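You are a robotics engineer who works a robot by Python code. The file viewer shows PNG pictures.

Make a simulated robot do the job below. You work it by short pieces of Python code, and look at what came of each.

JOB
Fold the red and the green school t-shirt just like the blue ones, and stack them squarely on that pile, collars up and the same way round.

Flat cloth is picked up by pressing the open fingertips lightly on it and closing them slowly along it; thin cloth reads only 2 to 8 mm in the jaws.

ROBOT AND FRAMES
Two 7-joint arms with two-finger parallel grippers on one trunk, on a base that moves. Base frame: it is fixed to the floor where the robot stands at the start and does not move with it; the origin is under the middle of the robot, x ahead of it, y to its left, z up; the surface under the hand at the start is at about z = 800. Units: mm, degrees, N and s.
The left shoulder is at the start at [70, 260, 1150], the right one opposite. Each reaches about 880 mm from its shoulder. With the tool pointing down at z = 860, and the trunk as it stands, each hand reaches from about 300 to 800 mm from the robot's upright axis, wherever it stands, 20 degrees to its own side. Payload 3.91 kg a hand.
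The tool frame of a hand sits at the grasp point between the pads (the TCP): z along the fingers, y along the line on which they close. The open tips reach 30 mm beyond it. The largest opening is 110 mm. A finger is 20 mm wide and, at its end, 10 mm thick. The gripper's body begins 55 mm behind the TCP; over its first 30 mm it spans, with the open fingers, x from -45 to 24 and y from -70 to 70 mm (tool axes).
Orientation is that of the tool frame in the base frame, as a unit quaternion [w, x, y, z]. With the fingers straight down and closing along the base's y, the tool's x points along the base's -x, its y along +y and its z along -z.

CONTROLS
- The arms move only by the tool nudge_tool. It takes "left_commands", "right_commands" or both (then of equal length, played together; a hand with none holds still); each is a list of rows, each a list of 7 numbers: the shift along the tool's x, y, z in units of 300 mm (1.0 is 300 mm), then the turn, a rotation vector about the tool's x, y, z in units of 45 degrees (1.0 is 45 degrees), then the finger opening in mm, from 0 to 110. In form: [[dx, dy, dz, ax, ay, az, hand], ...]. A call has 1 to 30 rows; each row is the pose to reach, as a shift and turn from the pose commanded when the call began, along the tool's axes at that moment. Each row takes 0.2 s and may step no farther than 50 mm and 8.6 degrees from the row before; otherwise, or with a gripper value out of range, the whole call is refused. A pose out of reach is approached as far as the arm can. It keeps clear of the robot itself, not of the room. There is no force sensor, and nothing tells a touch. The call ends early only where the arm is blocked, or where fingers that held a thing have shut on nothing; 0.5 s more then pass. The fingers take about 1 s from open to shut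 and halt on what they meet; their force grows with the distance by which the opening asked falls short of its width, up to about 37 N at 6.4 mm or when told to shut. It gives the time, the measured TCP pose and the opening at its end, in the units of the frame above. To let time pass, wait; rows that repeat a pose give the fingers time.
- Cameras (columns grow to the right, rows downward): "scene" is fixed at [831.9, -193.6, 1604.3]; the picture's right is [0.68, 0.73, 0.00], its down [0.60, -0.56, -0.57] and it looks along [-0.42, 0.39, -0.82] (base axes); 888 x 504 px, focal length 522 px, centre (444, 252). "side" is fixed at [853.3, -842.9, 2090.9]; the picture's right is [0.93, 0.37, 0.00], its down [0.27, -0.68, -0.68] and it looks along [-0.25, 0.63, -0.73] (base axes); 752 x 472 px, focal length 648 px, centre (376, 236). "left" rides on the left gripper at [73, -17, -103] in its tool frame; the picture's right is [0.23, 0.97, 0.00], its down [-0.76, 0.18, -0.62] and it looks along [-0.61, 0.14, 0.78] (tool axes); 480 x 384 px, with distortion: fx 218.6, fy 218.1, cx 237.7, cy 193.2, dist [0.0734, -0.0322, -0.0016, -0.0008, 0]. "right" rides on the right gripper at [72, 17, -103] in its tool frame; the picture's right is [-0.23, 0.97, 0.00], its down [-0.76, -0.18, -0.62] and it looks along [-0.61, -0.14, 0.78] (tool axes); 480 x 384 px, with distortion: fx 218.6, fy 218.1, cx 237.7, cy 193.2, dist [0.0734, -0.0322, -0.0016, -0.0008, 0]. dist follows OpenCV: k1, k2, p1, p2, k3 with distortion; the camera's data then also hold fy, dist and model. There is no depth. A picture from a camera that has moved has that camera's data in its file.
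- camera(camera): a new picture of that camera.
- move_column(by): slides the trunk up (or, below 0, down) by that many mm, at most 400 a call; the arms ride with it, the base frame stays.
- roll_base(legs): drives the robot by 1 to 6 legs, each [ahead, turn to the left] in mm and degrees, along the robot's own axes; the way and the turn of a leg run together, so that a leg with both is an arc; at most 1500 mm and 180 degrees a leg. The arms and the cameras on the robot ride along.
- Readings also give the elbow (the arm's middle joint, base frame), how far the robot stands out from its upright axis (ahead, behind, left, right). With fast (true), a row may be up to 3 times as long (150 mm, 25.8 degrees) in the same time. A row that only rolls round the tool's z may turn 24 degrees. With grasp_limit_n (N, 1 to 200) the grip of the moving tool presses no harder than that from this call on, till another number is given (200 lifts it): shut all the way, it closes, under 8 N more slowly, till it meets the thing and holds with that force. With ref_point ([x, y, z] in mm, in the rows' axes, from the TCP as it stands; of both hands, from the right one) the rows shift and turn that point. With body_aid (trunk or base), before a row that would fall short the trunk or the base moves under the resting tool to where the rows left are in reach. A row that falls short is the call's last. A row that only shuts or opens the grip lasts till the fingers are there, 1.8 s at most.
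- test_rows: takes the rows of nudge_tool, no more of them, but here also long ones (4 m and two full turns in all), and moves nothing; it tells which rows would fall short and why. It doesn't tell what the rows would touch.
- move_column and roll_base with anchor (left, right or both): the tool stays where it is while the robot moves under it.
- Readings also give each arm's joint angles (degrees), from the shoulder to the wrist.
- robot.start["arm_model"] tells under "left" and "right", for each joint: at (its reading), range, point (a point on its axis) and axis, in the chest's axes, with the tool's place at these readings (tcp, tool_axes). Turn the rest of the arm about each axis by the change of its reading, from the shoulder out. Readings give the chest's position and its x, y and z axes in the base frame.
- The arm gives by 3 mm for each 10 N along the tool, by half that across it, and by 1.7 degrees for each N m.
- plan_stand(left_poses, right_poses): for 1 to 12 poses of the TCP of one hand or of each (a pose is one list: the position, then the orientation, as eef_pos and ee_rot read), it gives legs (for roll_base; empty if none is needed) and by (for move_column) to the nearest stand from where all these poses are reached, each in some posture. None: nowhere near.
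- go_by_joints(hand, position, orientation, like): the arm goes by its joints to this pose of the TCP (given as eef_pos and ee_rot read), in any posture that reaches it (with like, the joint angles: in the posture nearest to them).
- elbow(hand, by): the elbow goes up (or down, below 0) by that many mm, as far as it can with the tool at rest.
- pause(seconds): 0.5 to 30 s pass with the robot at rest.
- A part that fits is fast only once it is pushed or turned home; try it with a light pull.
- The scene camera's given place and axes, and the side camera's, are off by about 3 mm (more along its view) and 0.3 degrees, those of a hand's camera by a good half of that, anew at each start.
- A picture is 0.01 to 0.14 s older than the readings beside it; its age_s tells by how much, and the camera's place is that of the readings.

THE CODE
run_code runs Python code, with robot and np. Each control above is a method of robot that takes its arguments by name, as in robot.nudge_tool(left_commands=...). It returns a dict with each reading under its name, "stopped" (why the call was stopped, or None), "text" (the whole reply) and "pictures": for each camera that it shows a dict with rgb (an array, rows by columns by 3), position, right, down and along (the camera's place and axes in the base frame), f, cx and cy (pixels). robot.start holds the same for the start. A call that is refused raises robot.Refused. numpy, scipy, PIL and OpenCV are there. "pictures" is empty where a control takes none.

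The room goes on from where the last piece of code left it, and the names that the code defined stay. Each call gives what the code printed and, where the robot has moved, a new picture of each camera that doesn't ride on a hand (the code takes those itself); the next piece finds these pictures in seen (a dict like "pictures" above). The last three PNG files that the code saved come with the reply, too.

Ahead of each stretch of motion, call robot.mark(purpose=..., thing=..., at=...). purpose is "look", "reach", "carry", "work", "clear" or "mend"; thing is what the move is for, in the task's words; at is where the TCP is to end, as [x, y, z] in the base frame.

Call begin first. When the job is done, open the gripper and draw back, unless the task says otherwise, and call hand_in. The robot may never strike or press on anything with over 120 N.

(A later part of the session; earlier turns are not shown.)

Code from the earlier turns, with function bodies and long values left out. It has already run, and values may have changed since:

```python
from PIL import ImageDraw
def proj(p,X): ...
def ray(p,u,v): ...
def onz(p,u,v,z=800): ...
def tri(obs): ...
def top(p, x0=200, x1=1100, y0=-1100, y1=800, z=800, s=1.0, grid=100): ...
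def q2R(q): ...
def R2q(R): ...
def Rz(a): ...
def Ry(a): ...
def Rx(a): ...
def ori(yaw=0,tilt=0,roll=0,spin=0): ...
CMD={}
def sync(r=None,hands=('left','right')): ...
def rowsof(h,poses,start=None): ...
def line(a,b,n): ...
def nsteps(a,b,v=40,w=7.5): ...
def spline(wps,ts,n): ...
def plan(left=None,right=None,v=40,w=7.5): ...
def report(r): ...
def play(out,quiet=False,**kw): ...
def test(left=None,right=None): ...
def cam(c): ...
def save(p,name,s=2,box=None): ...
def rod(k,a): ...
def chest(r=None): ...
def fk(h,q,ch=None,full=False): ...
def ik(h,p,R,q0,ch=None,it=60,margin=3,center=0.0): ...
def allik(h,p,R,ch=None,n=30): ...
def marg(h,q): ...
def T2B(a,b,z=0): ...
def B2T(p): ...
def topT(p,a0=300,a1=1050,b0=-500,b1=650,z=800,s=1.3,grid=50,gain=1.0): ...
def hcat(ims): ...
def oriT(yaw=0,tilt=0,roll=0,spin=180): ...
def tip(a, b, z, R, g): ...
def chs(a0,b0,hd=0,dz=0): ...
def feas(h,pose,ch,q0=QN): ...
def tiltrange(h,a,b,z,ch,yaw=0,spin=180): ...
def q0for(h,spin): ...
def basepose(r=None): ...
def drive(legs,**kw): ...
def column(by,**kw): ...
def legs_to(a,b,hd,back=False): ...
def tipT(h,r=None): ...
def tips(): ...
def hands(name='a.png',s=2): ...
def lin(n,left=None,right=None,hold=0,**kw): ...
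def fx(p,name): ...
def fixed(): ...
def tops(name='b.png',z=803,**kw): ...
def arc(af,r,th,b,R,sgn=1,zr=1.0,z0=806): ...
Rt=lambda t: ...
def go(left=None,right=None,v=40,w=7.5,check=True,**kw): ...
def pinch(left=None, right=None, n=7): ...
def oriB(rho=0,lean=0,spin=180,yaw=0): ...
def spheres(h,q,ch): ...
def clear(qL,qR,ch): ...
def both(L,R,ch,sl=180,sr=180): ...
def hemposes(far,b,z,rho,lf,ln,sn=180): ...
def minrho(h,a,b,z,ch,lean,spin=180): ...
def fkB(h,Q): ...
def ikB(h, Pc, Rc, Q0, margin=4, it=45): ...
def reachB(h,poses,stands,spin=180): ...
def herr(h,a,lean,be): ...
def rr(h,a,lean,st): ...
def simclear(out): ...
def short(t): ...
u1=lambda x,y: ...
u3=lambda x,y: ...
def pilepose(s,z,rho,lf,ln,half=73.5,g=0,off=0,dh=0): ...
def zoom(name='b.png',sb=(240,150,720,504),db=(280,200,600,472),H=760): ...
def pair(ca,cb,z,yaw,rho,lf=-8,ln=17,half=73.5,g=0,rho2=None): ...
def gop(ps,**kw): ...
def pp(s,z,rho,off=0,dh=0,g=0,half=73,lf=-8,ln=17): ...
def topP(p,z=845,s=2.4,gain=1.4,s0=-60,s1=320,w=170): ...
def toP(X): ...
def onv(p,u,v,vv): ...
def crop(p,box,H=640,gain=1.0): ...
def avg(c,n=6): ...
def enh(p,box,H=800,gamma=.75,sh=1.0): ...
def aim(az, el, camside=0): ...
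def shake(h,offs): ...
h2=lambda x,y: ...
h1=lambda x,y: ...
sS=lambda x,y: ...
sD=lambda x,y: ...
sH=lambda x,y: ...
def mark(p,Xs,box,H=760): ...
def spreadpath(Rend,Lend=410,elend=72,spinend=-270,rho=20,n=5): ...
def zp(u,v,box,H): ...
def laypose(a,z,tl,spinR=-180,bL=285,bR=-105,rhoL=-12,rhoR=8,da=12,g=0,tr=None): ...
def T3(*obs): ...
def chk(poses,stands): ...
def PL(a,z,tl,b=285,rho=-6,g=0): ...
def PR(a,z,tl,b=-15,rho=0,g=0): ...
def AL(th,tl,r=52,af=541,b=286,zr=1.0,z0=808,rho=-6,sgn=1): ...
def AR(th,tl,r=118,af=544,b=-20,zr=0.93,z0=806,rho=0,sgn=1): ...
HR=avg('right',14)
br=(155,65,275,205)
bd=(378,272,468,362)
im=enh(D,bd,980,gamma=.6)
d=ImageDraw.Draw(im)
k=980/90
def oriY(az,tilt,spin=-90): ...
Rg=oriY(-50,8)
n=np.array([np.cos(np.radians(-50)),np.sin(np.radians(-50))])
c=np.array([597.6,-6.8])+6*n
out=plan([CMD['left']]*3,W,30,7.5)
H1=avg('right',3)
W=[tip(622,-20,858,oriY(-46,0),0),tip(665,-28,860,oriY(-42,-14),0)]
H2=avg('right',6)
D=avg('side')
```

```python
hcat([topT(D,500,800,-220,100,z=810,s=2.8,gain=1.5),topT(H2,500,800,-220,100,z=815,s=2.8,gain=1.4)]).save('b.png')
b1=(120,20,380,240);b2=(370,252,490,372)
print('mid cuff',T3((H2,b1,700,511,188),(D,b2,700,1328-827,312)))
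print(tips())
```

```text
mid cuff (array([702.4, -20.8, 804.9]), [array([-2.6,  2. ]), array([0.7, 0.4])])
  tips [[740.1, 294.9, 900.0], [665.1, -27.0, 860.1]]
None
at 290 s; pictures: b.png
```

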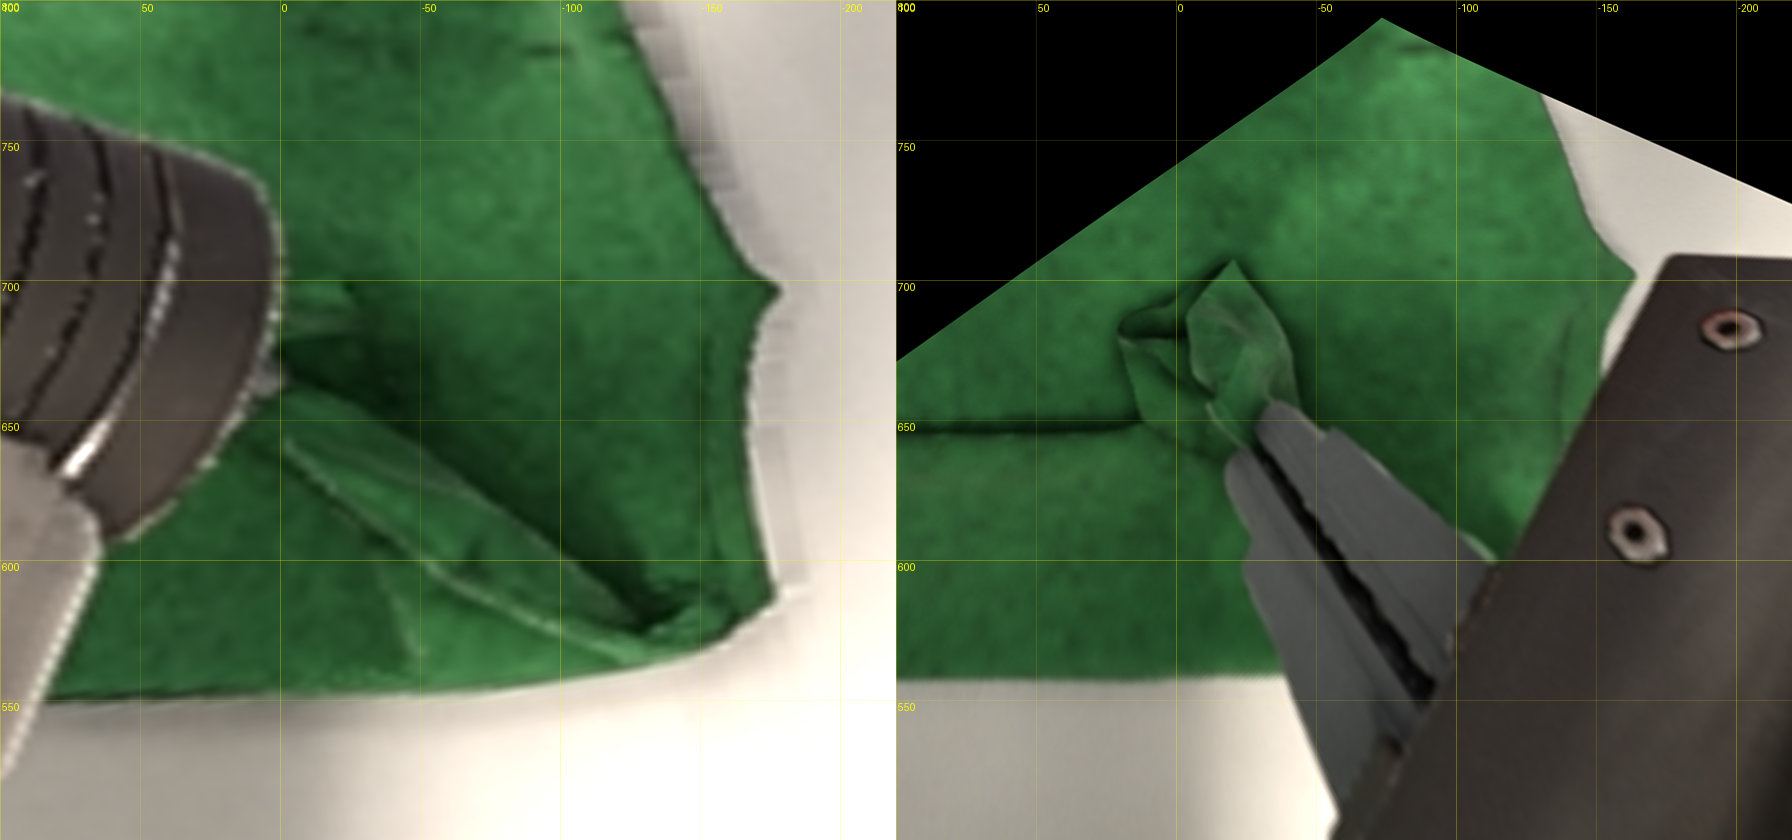

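```python
Re=oriY(-42,-24)
go(right=[tip(678,-48,848,oriY(-42,-20),0),tip(683,-64,826,Re,0)],v=20)
robot.mark(purpose='clear',thing='near sleeve tip of the green t-shirt',at=list(PR(800,930,0,b=-30)[0]))
lin(2,right=tip(684,-65,830,Re,26),hold=1)
go(right=[tip(702,-80,838,Re,28),tip(735,-80,880,oriY(-30,-12),30),PR(790,935,0,b=-35,g=34)],v=30)
H2=avg('right',6);D=avg('side');S=avg('scene')
hcat([enh(H2,(60,20,420,240),620),enh(D,(370,252,550,372),620)]).save('a.png')
hcat([topT(D,500,930,-220,100,z=808,s=2.2,gain=1.5),topT(H2,500,930,-220,100,z=808,s=2.2,gain=1.4)]).save('b.png')
```

```text
t=291.0 stopped=None
  left [671.  439.3 929.4] err [ 0.4 -0.  -0.1] 0.1deg w=32.5 q=[89, 18, -120, 83, -58, 12, -120]
  right [693.   66.8 852.8] err [ 0.3  0.7 -0.6] 0.5deg w=2.1 q=[76, 30, -118, 89, -48, 11, -75]
t=291.7 stopped=None
  left [670.9 439.1 929.5] err [ 0.3 -0.2 -0. ] 0.1deg w=32.5 q=[89, 18, -120, 83, -58, 12, -120]
  right [694.1  65.9 856.9] err [ 0.2  0.6 -0.5] 0.4deg w=26.2 q=[76, 30, -118, 89, -49, 12, -74]
t=294.4 stopped=None
  left [670.9 439.5 929.4] err [ 0.3  0.2 -0.1] 0.1deg w=32.5 q=[89, 18, -120, 83, -58, 12, -120]
  right [781.3 123.1 964.6] err [-0.   1.3 -0.4] 0.3deg w=35.0 q=[96, 16, -125, 90, -57, 6, -100]
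at 294 s; pictures: scene, side, a.png, b.png
```

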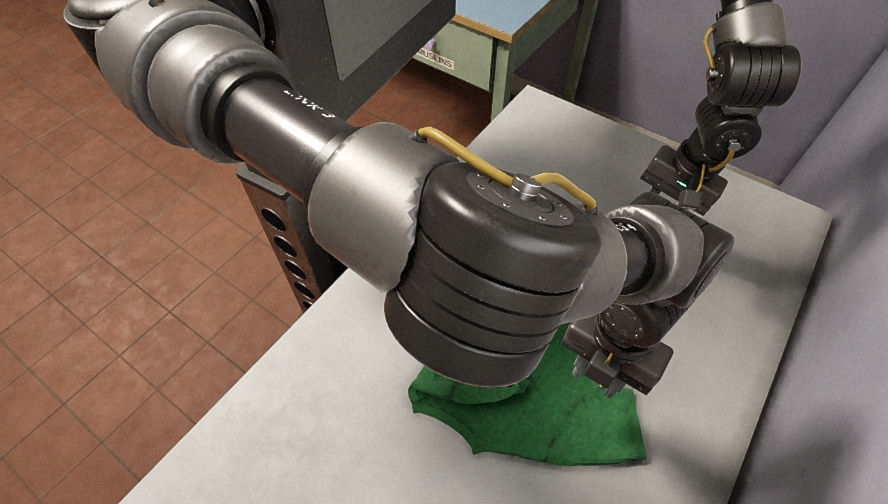

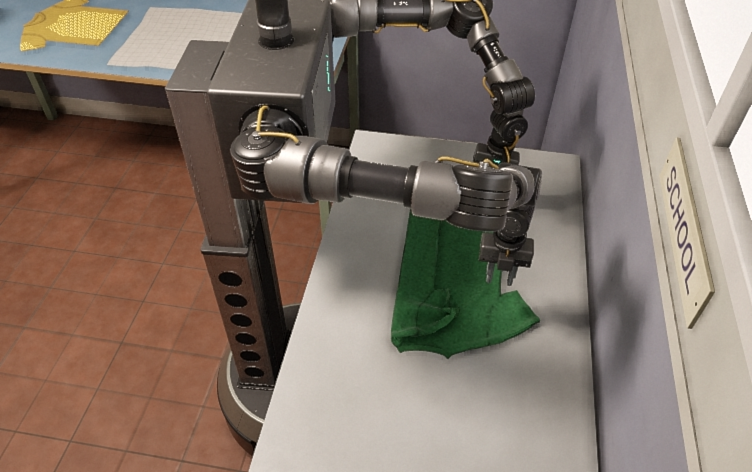

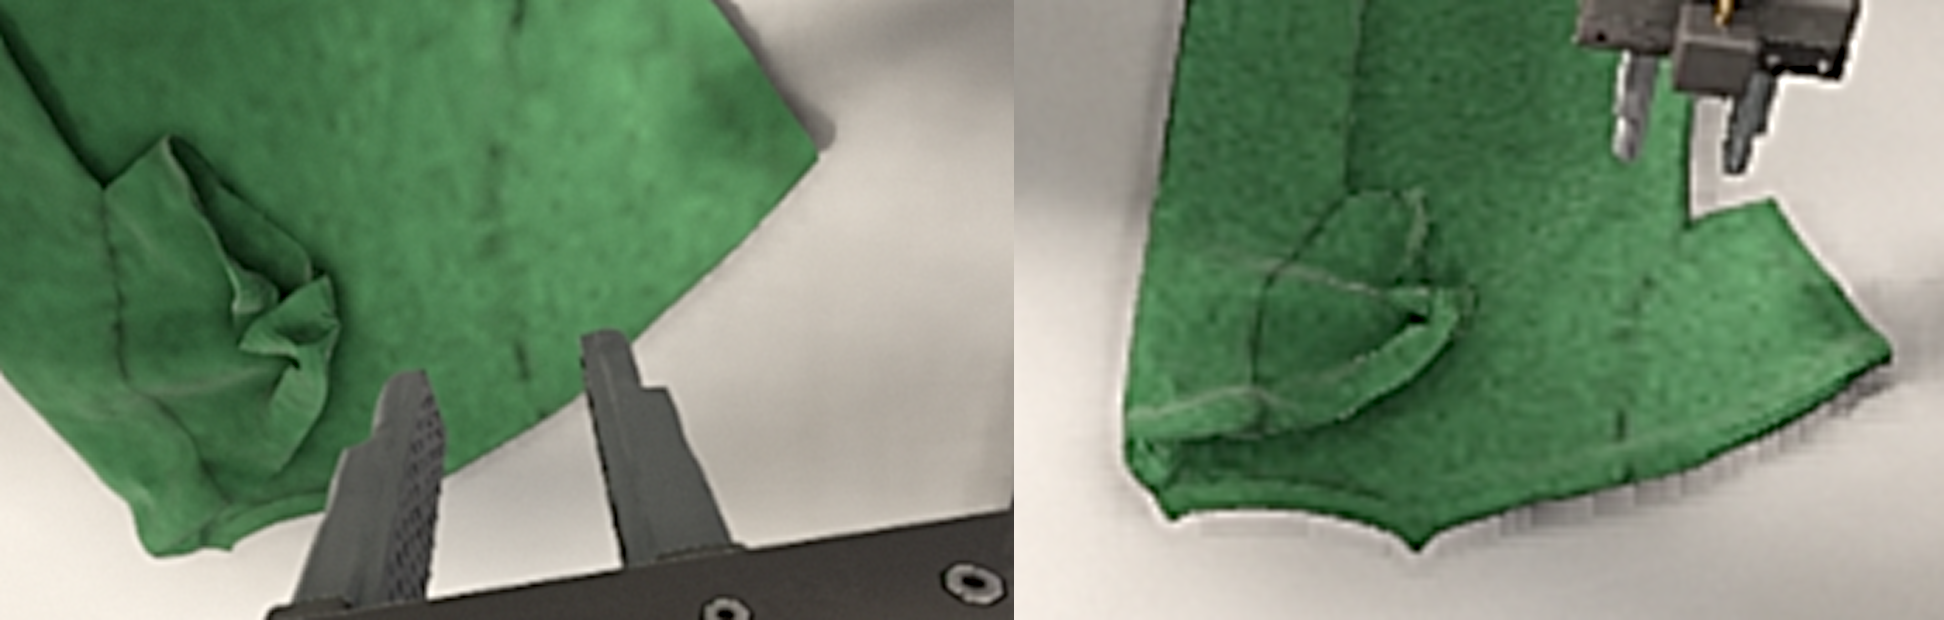

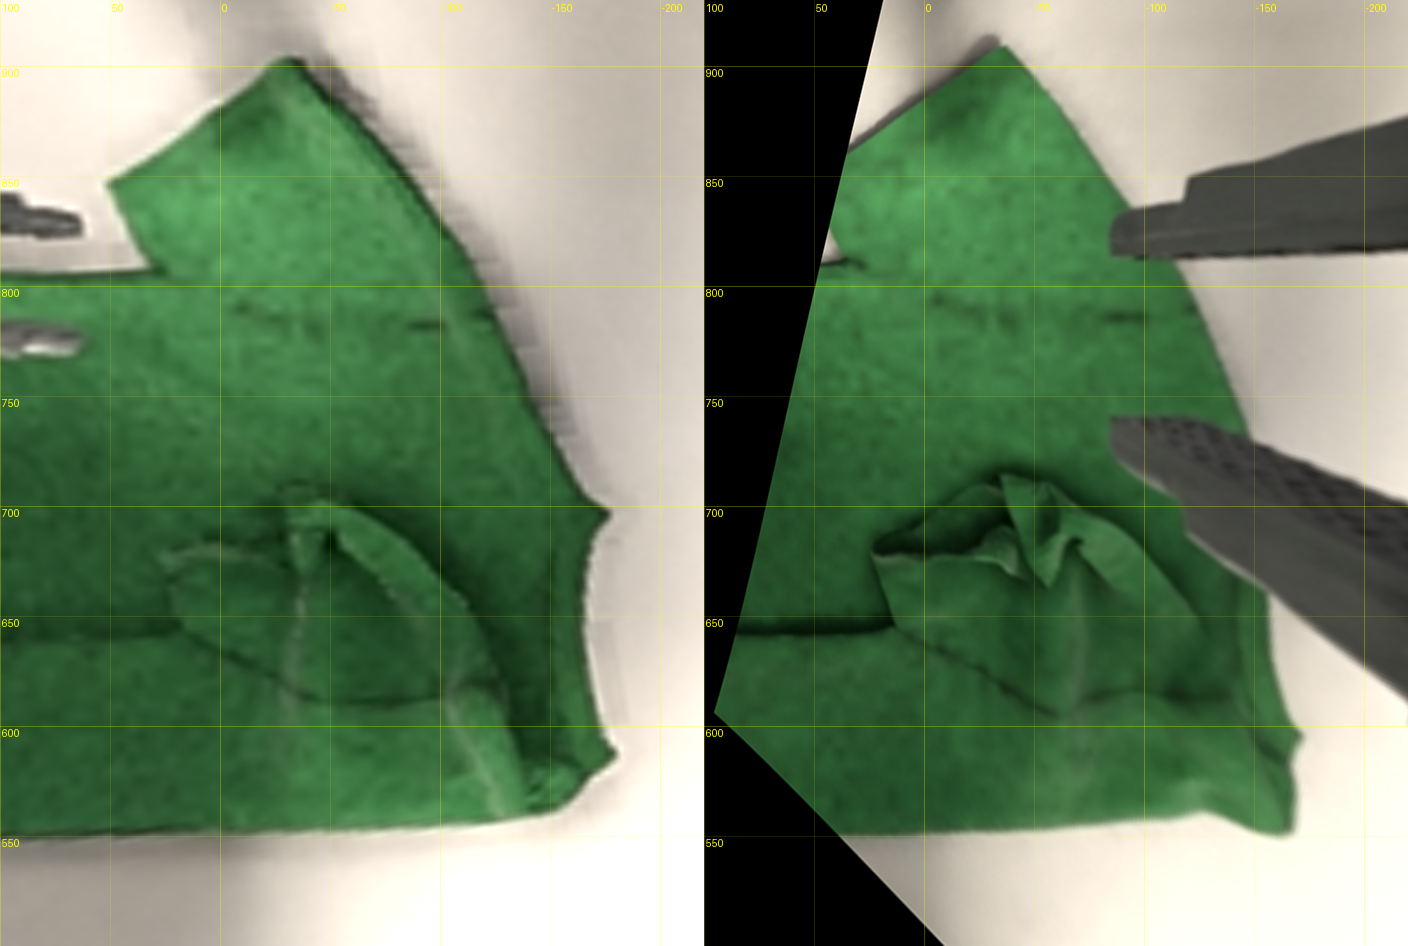

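```python
Ls=[PL(784,850,0,b=293,rho=0,g=34),PL(788,815,0,b=293,rho=0,g=34),PL(788,800,0,b=293,rho=0,g=34)]
Rs=[PR(872,875,3,b=-33,g=34),PR(890,820,3,b=-32,g=34),PR(891,800,3,b=-32,g=34)]
out=plan(Ls,Rs,[35,28,14],7.5);simclear(out)
robot.mark(purpose='reach',thing='far sleeve tip and hem corner of the green t-shirt',at=list(Rs[-1][0]))
go(left=Ls,right=Rs,v=[35,28,14])
A1,B1=cam('left'),cam('right')
pinch(left=PL(773,800,0,b=293,rho=0),right=PR(876,800,3,b=-32))
A2,B2=cam('left'),cam('right')
hcat([enh(p,(150,70,350,250),420) for p in(A1,A2,B1,B2)]).save('d.png')
```

```text
clearance arms 143 chest 121 ik err 0
t=296.1 stopped=None
  left [715.  442.4 832. ] err [ 0.5 -0.6  2. ] 0.1deg w=32.5 q=[78, 8, -126, 62, -51, 6, -125]
  right [877.8 145.3 833.4] err [-0.4  0.9  3.4] 0.4deg w=35.0 q=[74, 0, -126, 33, -53, 17, -130]
t=298.6 stopped=None
  left [700.4 439.4 832. ] err [ 0.6 -0.6  2. ] 0.2deg w=2.4 q=[78, 10, -126, 68, -51, 2, -123]
  right [864.1 142.4 832.7] err [0.6 0.9 2.7] 0.2deg w=2.4 q=[75, 4, -123, 43, -53, 10, -127]
at 299 s; pictures: scene, side, d.png
```

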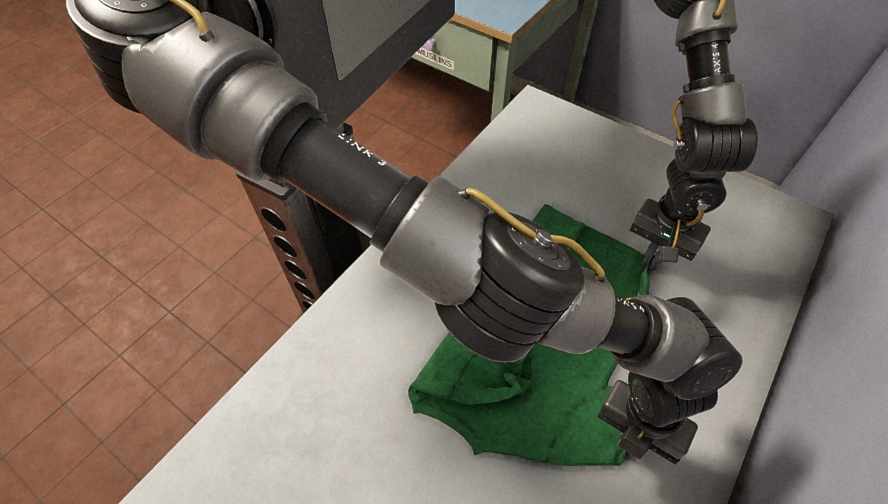

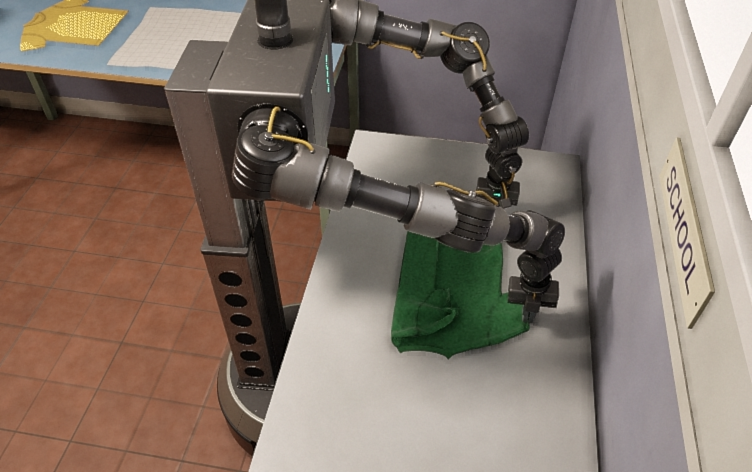

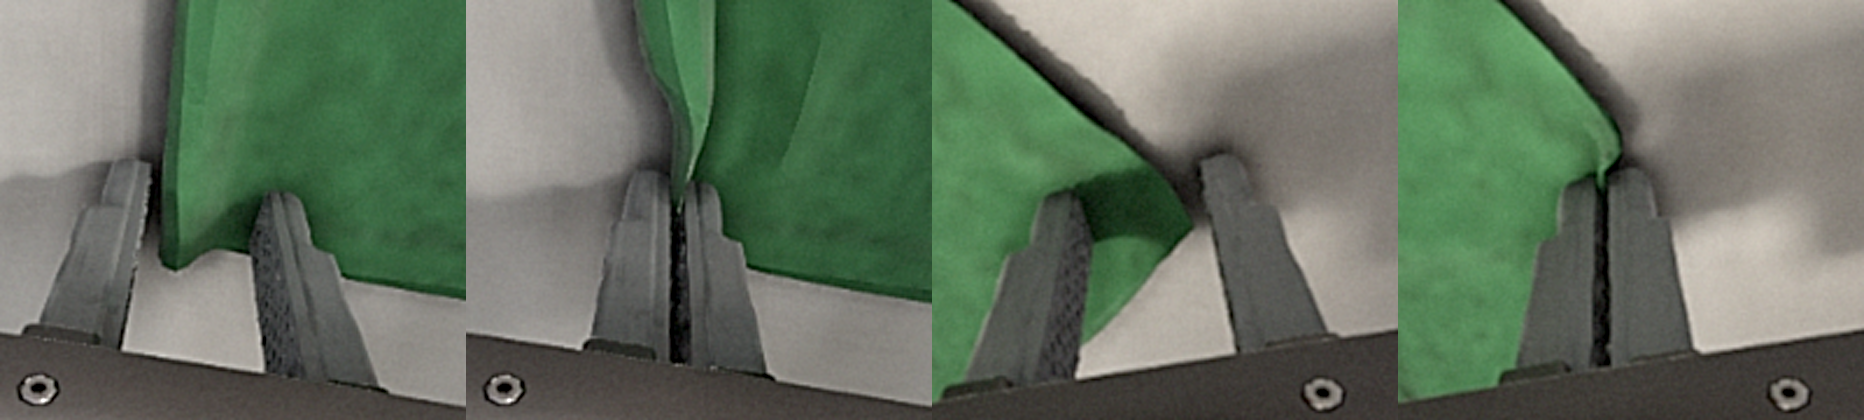

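```python
Ls=[PL(770,818,2,b=293,rho=-2),PL(757,832,7,b=293,rho=-4),PL(741,837,14,b=293),PL(727,833,22,b=293),PL(719,827,27,b=293),PL(717,821,30,b=293)]
Rs=[PR(858,860,2,b=-32),PR(808,905,3,b=-32,rho=2),PR(745,918,7,b=-32,rho=5),PR(685,902,14,b=-32,rho=8),PR(645,868,21,b=-32,rho=11),PR(629,836,25,b=-32,rho=12)]
out=plan(Ls,Rs,28,7.5);simclear(out)
robot.mark(purpose='work',thing='fold the far side of the green t-shirt',at=list(Rs[-1][0]))
go(left=Ls,right=Rs,v=28)
prr=avg('right');S=avg('scene');D=avg('side');pl=avg('left')
hcat([enh(pl,(0,0,480,300),560),enh(prr,(0,0,480,300),560)]).save('a.png')
hcat([topT(D,480,860,-230,380,z=808,s=1.55,gain=1.35),topT(S,480,860,-230,380,z=808,s=1.55,gain=1.35)]).save('b.png')
```

```text
clearance arms 149 chest 137 ik err 0
t=301.7 stopped=None
  left [630.  428.2 846.9] err [ 0.3 -0.4  0.1] 0.3deg w=2.4 q=[73, 29, -125, 106, -26, -50, -127]
  right [611.2  85.7 862.4] err [-0.4  0.8 -0.2] 0.2deg w=2.4 q=[66, 27, -120, 123, -47, -65, -94]
at 307 s; pictures: scene, side, a.png, b.png
```

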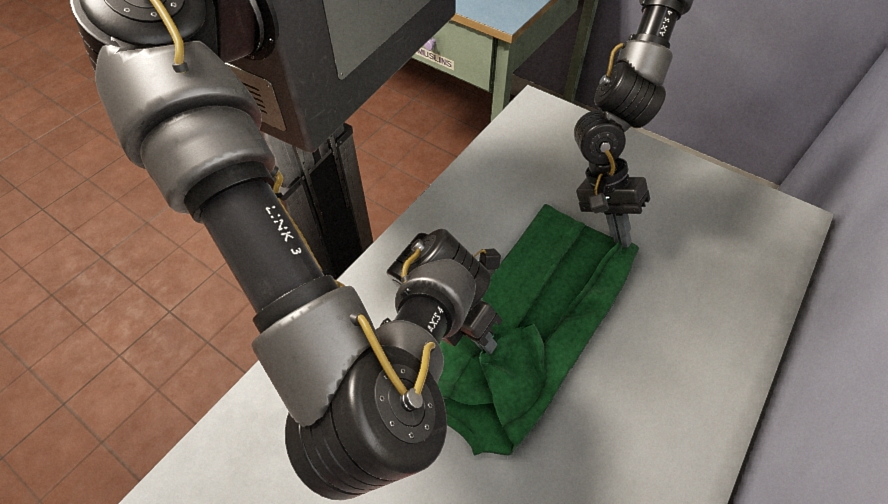

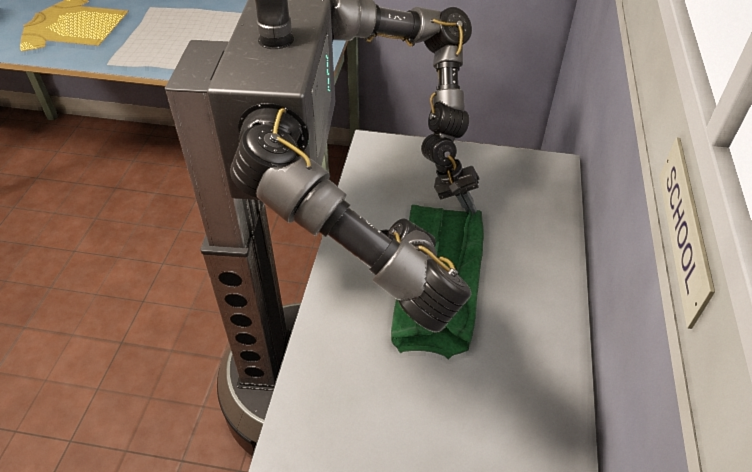

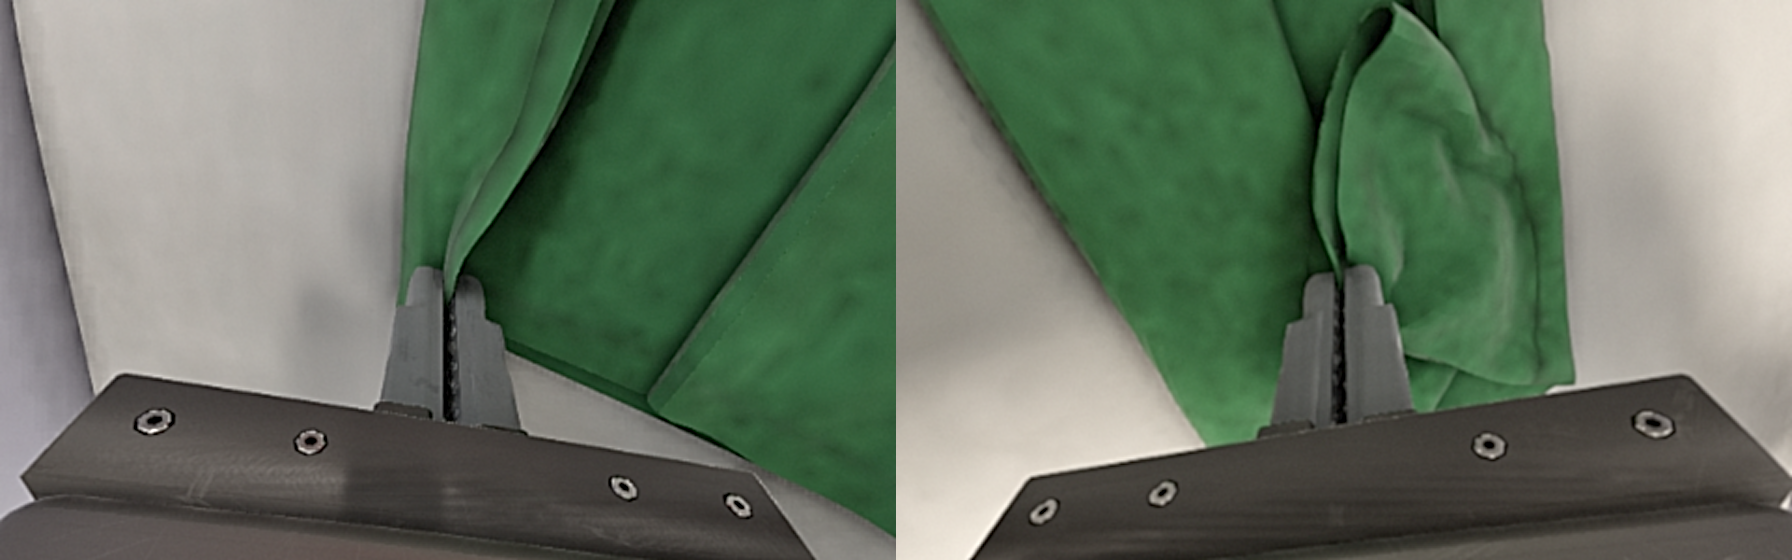

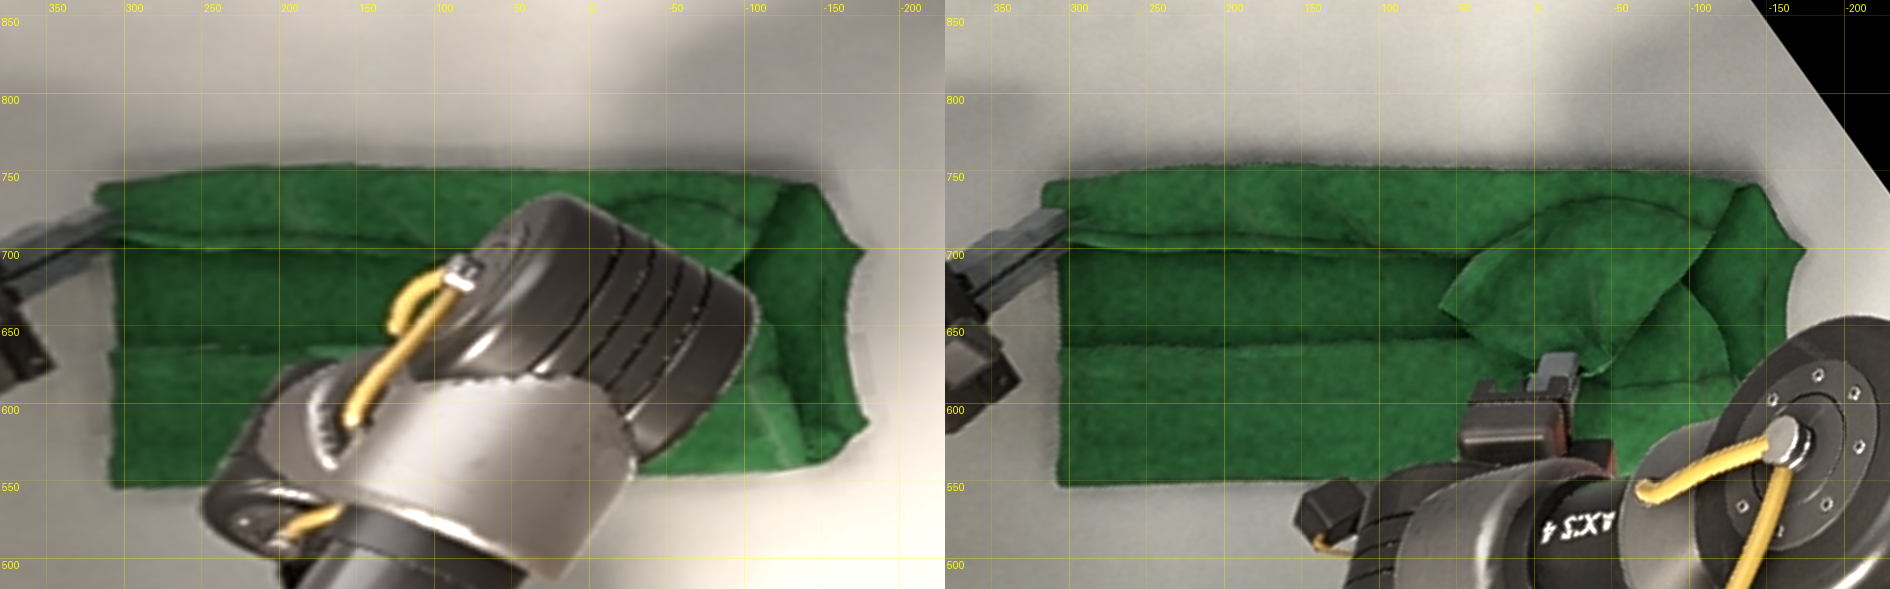

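```python
lin(2,left=PL(712,821,30,b=295),right=PR(613,834,25,b=-38,rho=12))
S=avg('scene',3)
robot.mark(purpose='clear',thing='far side of the green t-shirt',at=list(PR(580,900,10,b=-38,rho=12)[0]))
lin(2,left=PL(711,825,30,b=295,g=28),right=PR(612,838,25,b=-38,rho=12,g=28),hold=1)
Ls=[PL(684,828,30,b=295,g=28),PL(665,865,22,b=298,g=30)];Rs=[PR(588,842,22,b=-38,rho=12,g=28),PR(575,885,12,b=-38,rho=12,g=30)]
go(left=Ls,right=Rs,v=25)
prr=avg('right');S2=avg('scene');D=avg('side');pl=avg('left')
hcat([enh(pl,(0,0,480,300),560),enh(prr,(0,0,480,300),560)]).save('a.png')
hcat([topT(S,480,860,-230,380,z=808,s=1.55,gain=1.35),topT(S2,480,860,-230,380,z=808,s=1.55,gain=1.35)]).save('b.png')
```

```text
t=307.8 stopped=None
  left [625.  429.5 846.2] err [ 0.6 -0.1 -0.6] 0.3deg w=2.4 q=[72, 29, -126, 107, -25, -50, -127]
  right [597.3  76.  860.3] err [ 0.2  0.1 -0.3] 0.1deg w=2.4 q=[65, 28, -121, 125, -47, -68, -94]
t=309.1 stopped=None
  left [623.7 429.7 850.7] err [ 0.3  0.3 -0.1] 0.3deg w=28.3 q=[73, 30, -125, 108, -26, -50, -126]
  right [596.4  76.1 864.6] err [0.3 0.4 0. ] 0.3deg w=28.3 q=[65, 27, -121, 126, -50, -68, -90]
t=310.4 stopped=None
  left [582.  424.6 892.2] err [ 0.6  0.4 -0.5] 0.3deg w=28.3 q=[78, 31, -121, 118, -46, -46, -110]
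  right [566.7  69.9 913.5] err [ 0.4  0.7 -0.2] 0.3deg w=28.3 q=[75, 24, -119, 136, -66, -51, -69]
at 310 s; pictures: scene, side, a.png, b.png
```

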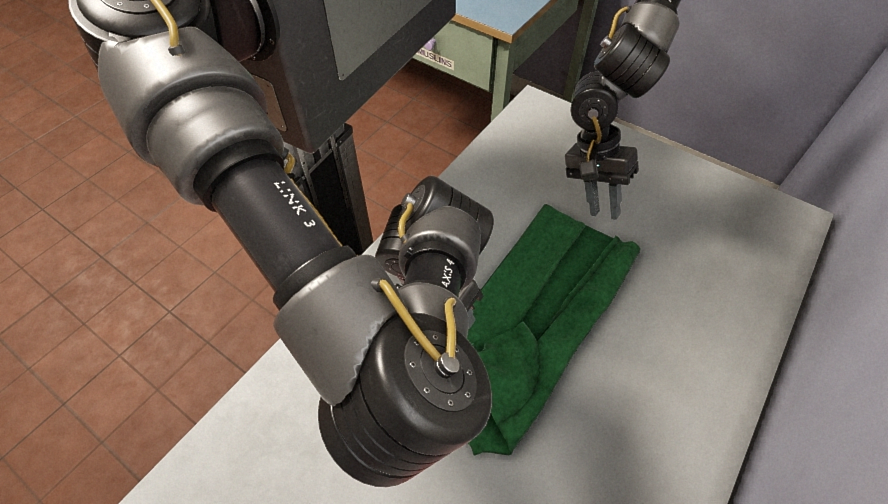

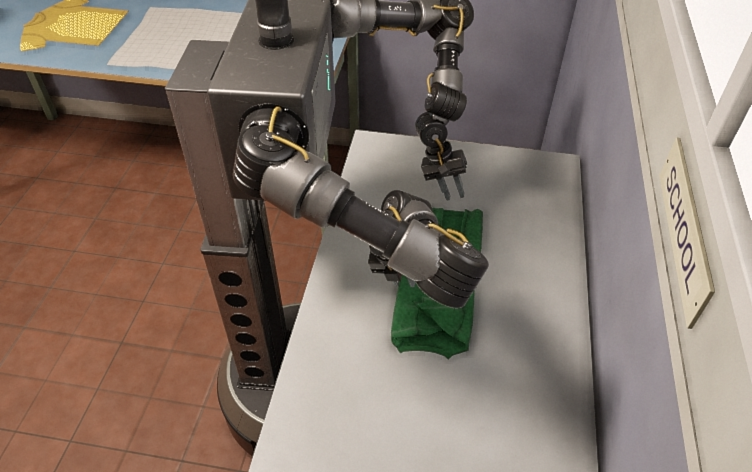

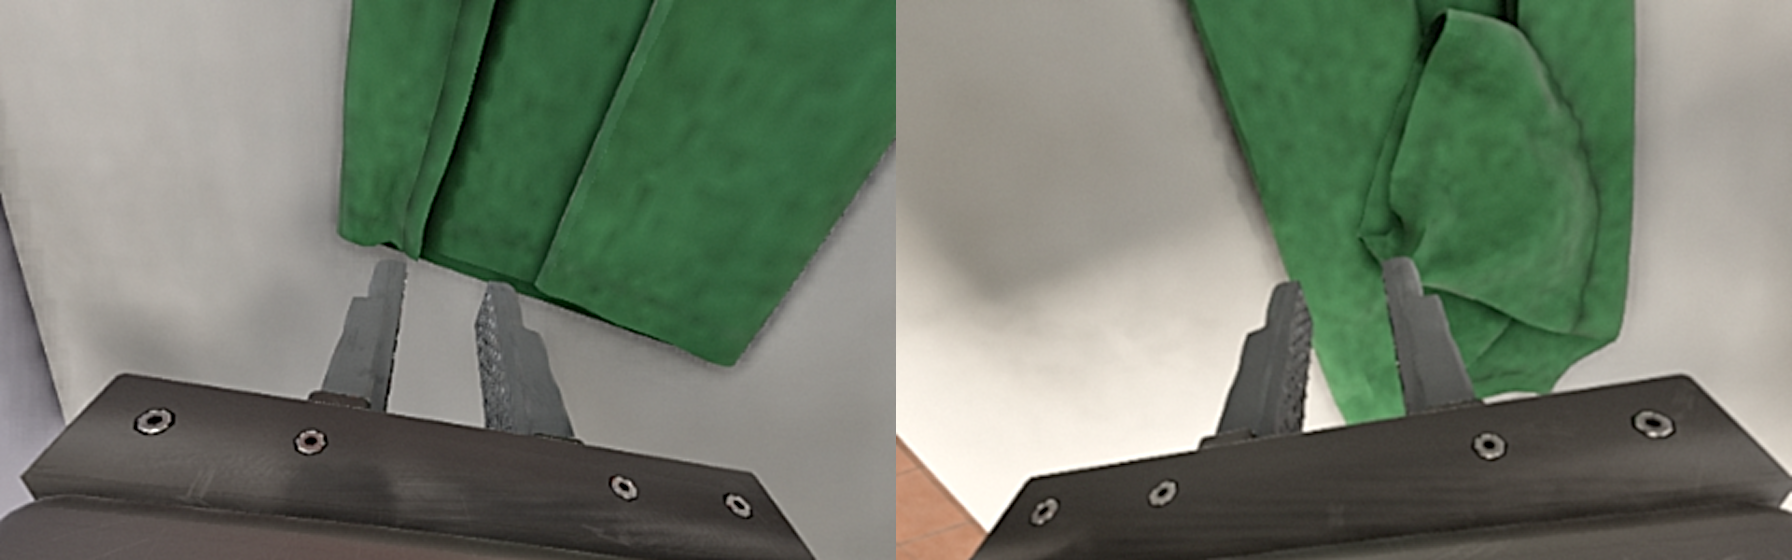

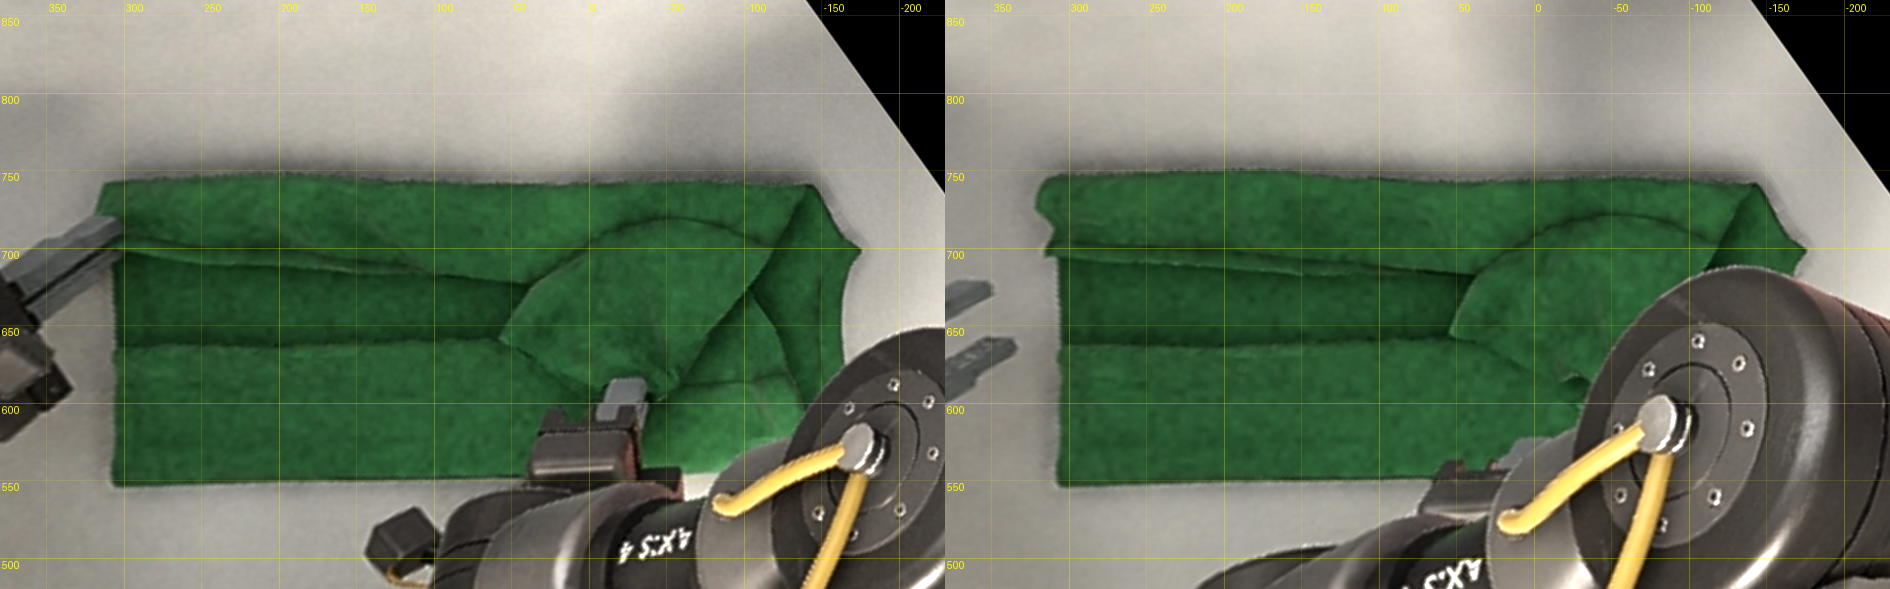

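```python
hcat([topT(pl,520,780,200,340,z=808,s=3.4,gain=1.5),topT(S2,520,780,200,340,z=808,s=3.4,gain=1.5),topT(prr,520,780,-200,60,z=812,s=3.4,gain=1.4)]).save('b.png')
def HLp(b,z,rho,lean,a=722,g=0): return tip(a,b,z,oriB(rho,lean),g)
def HRp(b,z,rho,lean,a=574,g=0): return tip(a,b,z,oriB(rho,lean),g)
def chk2(poses,stands):
    for nm,(L,R) in poses.items():
        print(nm,[both(L,R,chs(*s)) for s in stands])
def after(s,L,th):
    t=np.radians(th);h=np.radians(s[2])
    if abs(th)<1e-6: dx,dy=L,0
    else: dx,dy=L*np.sin(t)/t,L*(1-np.cos(t))/t
    return (s[0]+dx*np.cos(h)-dy*np.sin(h),s[1]+dx*np.sin(h)+dy*np.cos(h),s[2]+th,s[3])
s0=tuple(basepose())+(187,)
st=[after(s0,0,11),after(s0,0,18),after(s0,-30,14),after(s0,-58,11),after(s0,-58,18),(179,94,16,187)]
print(np.round(st))
poses={'pinch':(HLp(295,800,-5,7),HRp(295,800,-3,17)),'up1':(HLp(260,880,-4,9),HRp(260,880,10,18)),'mid':(HLp(152,965,-2,10),HRp(152,965,26,19))}
chk2(poses,st)
```

```text
[[237.  78.  16. 187.]
 [237.  78.  23. 187.]
 [207.  72.  19. 187.]
 [180.  68.  16. 187.]
 [181.  64.  23. 187.]
 [179.  94.  16. 187.]]
pinch [(22, -19, 23, 62), (21, 3, 25, 77), (22, -5, 25, 69), (22, 7, 26, 7), (17, 5, 20, 80), (22, 3, 26, 72)]
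up1 [(20, 4, 36, 100), (19, 7, 36, 107), (20, 9, 36, 108), (20, 10, 36, 108), (19, 12, 36, 116), (20, 12, 36, 112)]
mid [(15, 4, 44, 80), (7, -21, 29, 85), (11, 6, 52, 105), (14, 12, 52, 120), (5, 7, 52, 107), (10, 9, 52, 115)]
at 310 s; pictures: b.png
```

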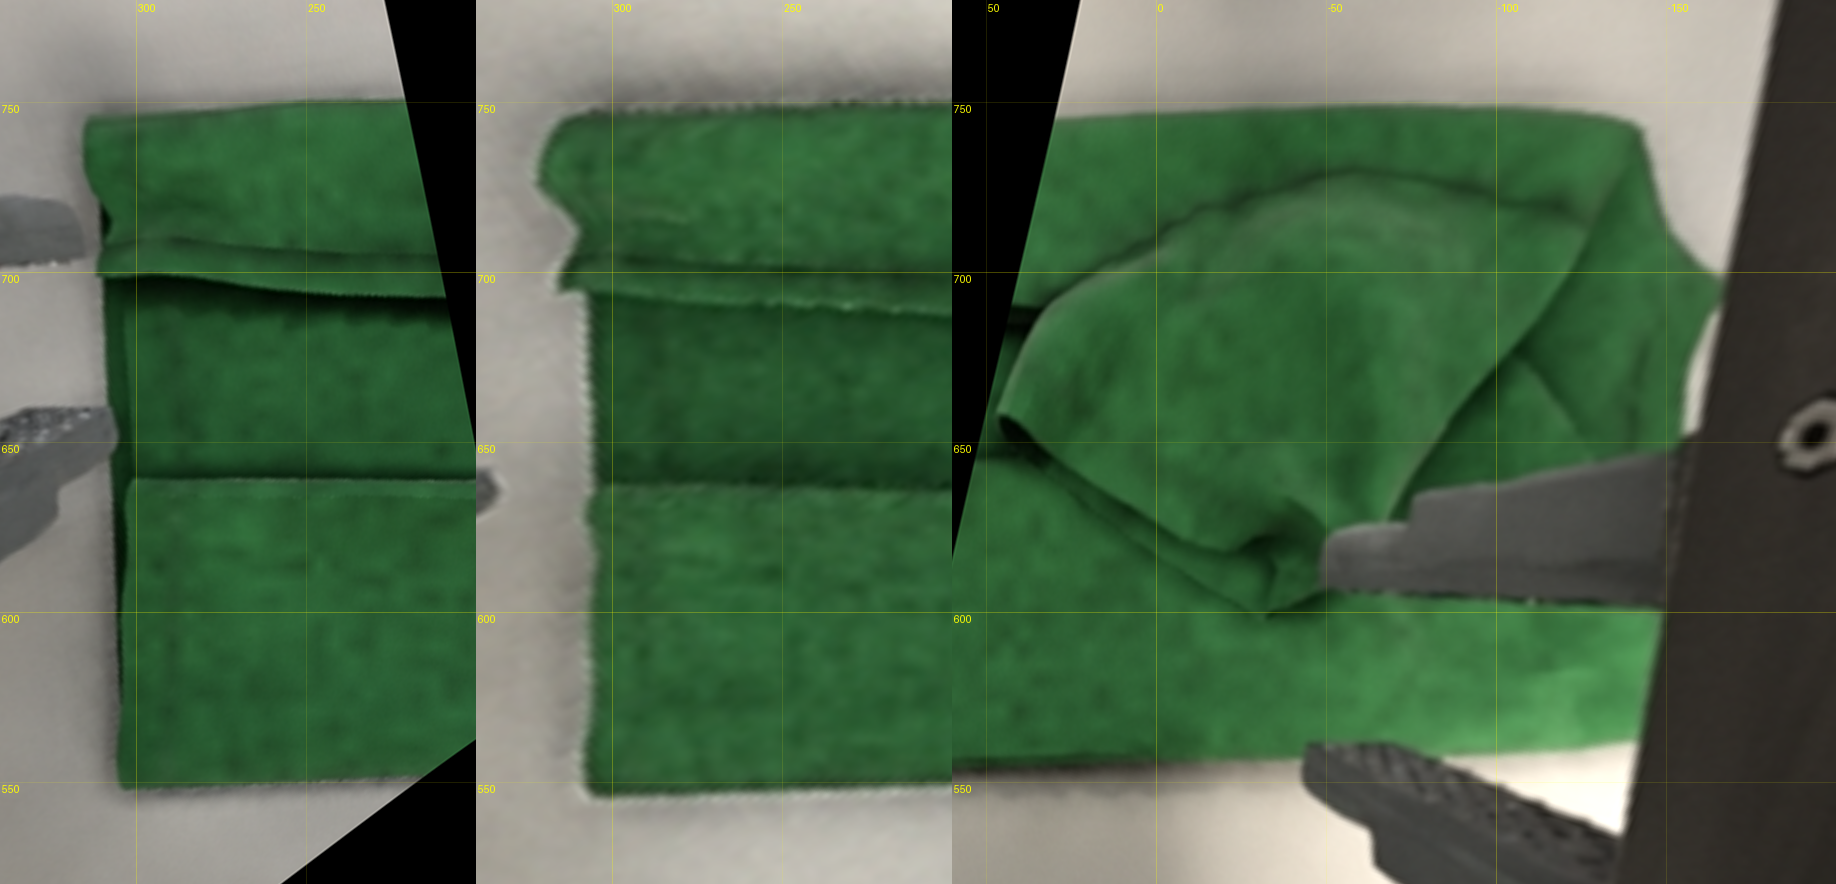

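```python
st=[after(s0,-58,11),after(s0,-58,14),after(s0,-48,14),after(s0,-66,13)]
print(np.round(st))
poses={'pinch':(HLp(295,800,-5,7),HRp(292,800,-3,17)),'pinch2':(HLp(279,800,-5,7),HRp(276,800,-3,17)),'pinchb':(HLp(295,800,-5,7),HRp(292,800,2,15)),'up1':(HLp(260,880,-4,9),HRp(260,880,10,18)),'mid':(HLp(152,965,-2,10),HRp(152,965,26,19))}
chk2(poses,st)
st2=[after(st[1],35,-45),after(st[1],35,-48),after(st[1],20,-45),after(st[1],10,-40),after(st[1],0,-45)];print(np.round(st2))
poses={'mid':(HLp(152,965,-2,10),HRp(152,965,26,19)),'top':(HLp(50,975,3,12),HRp(50,975,27,20)),'dn':(HLp(-60,910,8,13),HRp(-60,910,28,21)),'end':(HLp(-122,826,12,14),HRp(-122,826,28,21)),'away':(HLp(-160,835,12,14,g=30),HRp(-160,835,28,21,g=30))}
chk2(poses,st2)
```

```text
[[180.  68.  16. 187.]
 [180.  66.  19. 187.]
 [190.  68.  19. 187.]
 [172.  65.  18. 187.]]
pinch [(22, 8, 27, 6), (22, 3, 27, 69), (22, 3, 27, 69), (22, 4, 27, 51)]
pinch2 [(22, 3, 27, 68), (21, 5, 27, 78), (21, 4, 27, 78), (22, 4, 27, 75)]
pinchb [(22, 6, 27, 66), (22, 8, 27, 78), (22, 7, 27, 78), (22, 8, 27, 73)]
up1 [(20, 10, 36, 108), (20, 12, 36, 111), (20, 11, 36, 110), (20, 12, 36, 111)]
mid [(14, 12, 52, 120), (10, 10, 52, 114), (10, 8, 52, 115), (11, 12, 52, 116)]
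[[214.  64. -26. 187.]
 [214.  63. -29. 187.]
 [199.  65. -26. 187.]
 [190.  66. -21. 187.]
 [180.  66. -26. 187.]]
mid [(14, 4, 52, 91), (11, 3, 52, 82), (14, 5, 52, 94), (15, 8, 52, 102), (14, 5, 52, 94)]
top [(14, 20, 50, 121), (14, 18, 50, 117), (14, 21, 50, 122), (15, 25, 50, 129), (14, 21, 50, 122)]
dn [(13, 28, 42, 136), (13, 31, 42, 132), (12, 31, 42, 137), (12, 28, 42, 128), (12, 32, 42, 136)]
end [(6, 39, 33, 104), (8, 38, 33, 112), (6, 38, 33, 103), (9, 40, 33, 72), (6, 38, 33, 100)]
away [(3, 38, 33, 89), (5, 37, 33, 101), (7, 38, 33, 84), (5, 39, 33, 65), (10, 38, 33, 72)]
at 310 s; pictures: none, as the robot has not moved
```

```python
robot.mark(purpose='reach',thing='hem of the green t-shirt',at=list(HLp(297,800,-5,7)[0]))
drive([[-58,14]])
print(tips())
l=np.array(tipT('left'));r_=np.array(tipT('right'))
Ls=[tip(650,360,885,oriB(-6,14,-222),34),HLp(303,850,-5,7,g=34),HLp(297,818,-5,7,g=34),HLp(297,801,-5,7,g=34)]
Rs=[tip(555,150,890,oriB(8,14,-130),34),HRp(280,850,0,16,g=34),HRp(292,819,-2,16,g=34),HRp(292,802,-2,16,g=34)]
out=plan(Ls,Rs,[40,38,25,14],7.5);print(simclear(out).T)
print(robot.test_rows(**{h+'_commands':rowsof(h,out[h]) for h in out})['text'])
```

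```text
t=312.1 stopped=None
  left [440.9 482.  893. ] err [0. 0. 0.] 0.0deg w=28.3 q=[78, 31, -121, 118, -46, -46, -110]
  right [513.7 134.2 913.5] err [0. 0. 0.] 0.0deg w=28.3 q=[74, 24, -119, 136, -66, -51, -69]
  base [178.5  72.7  19.8] [158.9, 102.0, 1337.1]
  tips [[539.1, 385.2, 865.4], [534.7, 37.4, 884.8]]
None
  clearance arms 25 chest 79 ik err 0
[[178 167 158 151 146 142 126 109  88  67  50  41  40  36  29  25  26]
 [120 124 129 135 139 135 132 128 124 120 115 110 105 100  92  83  79]
 [  0   0   0   0   0   0   0   0   0   0   0   0   0   0   0   0   0]]
every row is in reach
at 312 s; pictures: scene, side
```

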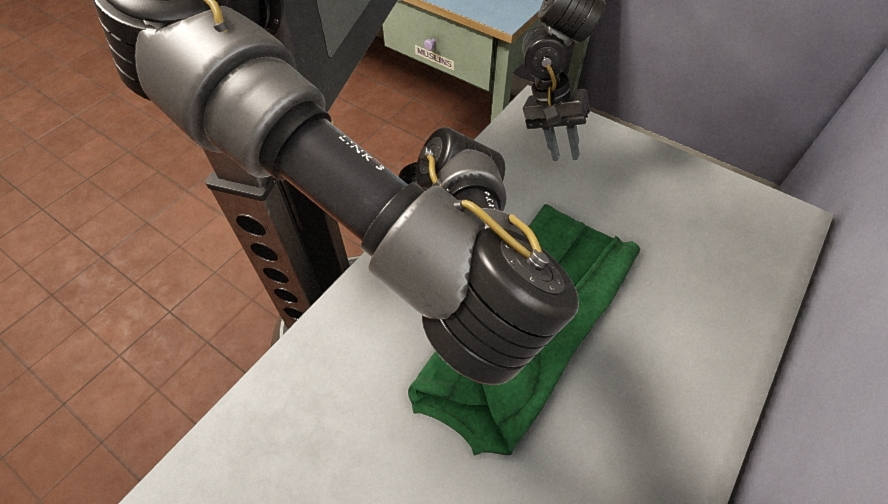

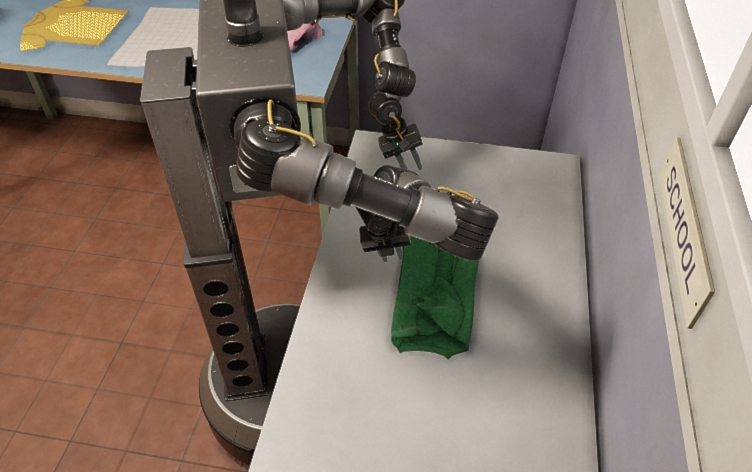

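```python
go(left=Ls,right=Rs,v=[40,38,25,14])
print(tips())
A1,B1=cam('left'),cam('right')
pinch(left=HLp(281,801,-5,7),right=HRp(276,802,-2,16))
A2,B2=cam('left'),cam('right')
hcat([enh(p,(150,70,350,250),420) for p in(A1,A2,B1,B2)]).save('d.png')
```

```text
t=316.0 stopped=None
  left [645.4 435.2 832.8] err [ 0.4 -0.5  2.1] 0.3deg w=34.3 q=[69, -1, -104, 48, -57, -6, -60]
  right [496.6 399.5 834.2] err [-0.1  0.5  3.4] 0.1deg w=34.3 q=[70, -23, -120, 62, -69, -22, 20]
  tips [[722.5, 296.5, 803.2], [574.0, 292.5, 805.4]]
None
t=322.7 stopped=None
  left [648.4 420.5 834. ] err [0.3 0.5 3.3] 0.3deg w=4.9 q=[69, -3, -104, 47, -58, -7, -59]
  right [499.4 384.8 834.7] err [-0.4  1.4  3.9] 0.4deg w=4.9 q=[70, -20, -120, 68, -70, -24, 22]
at 323 s; pictures: scene, side, d.png
```

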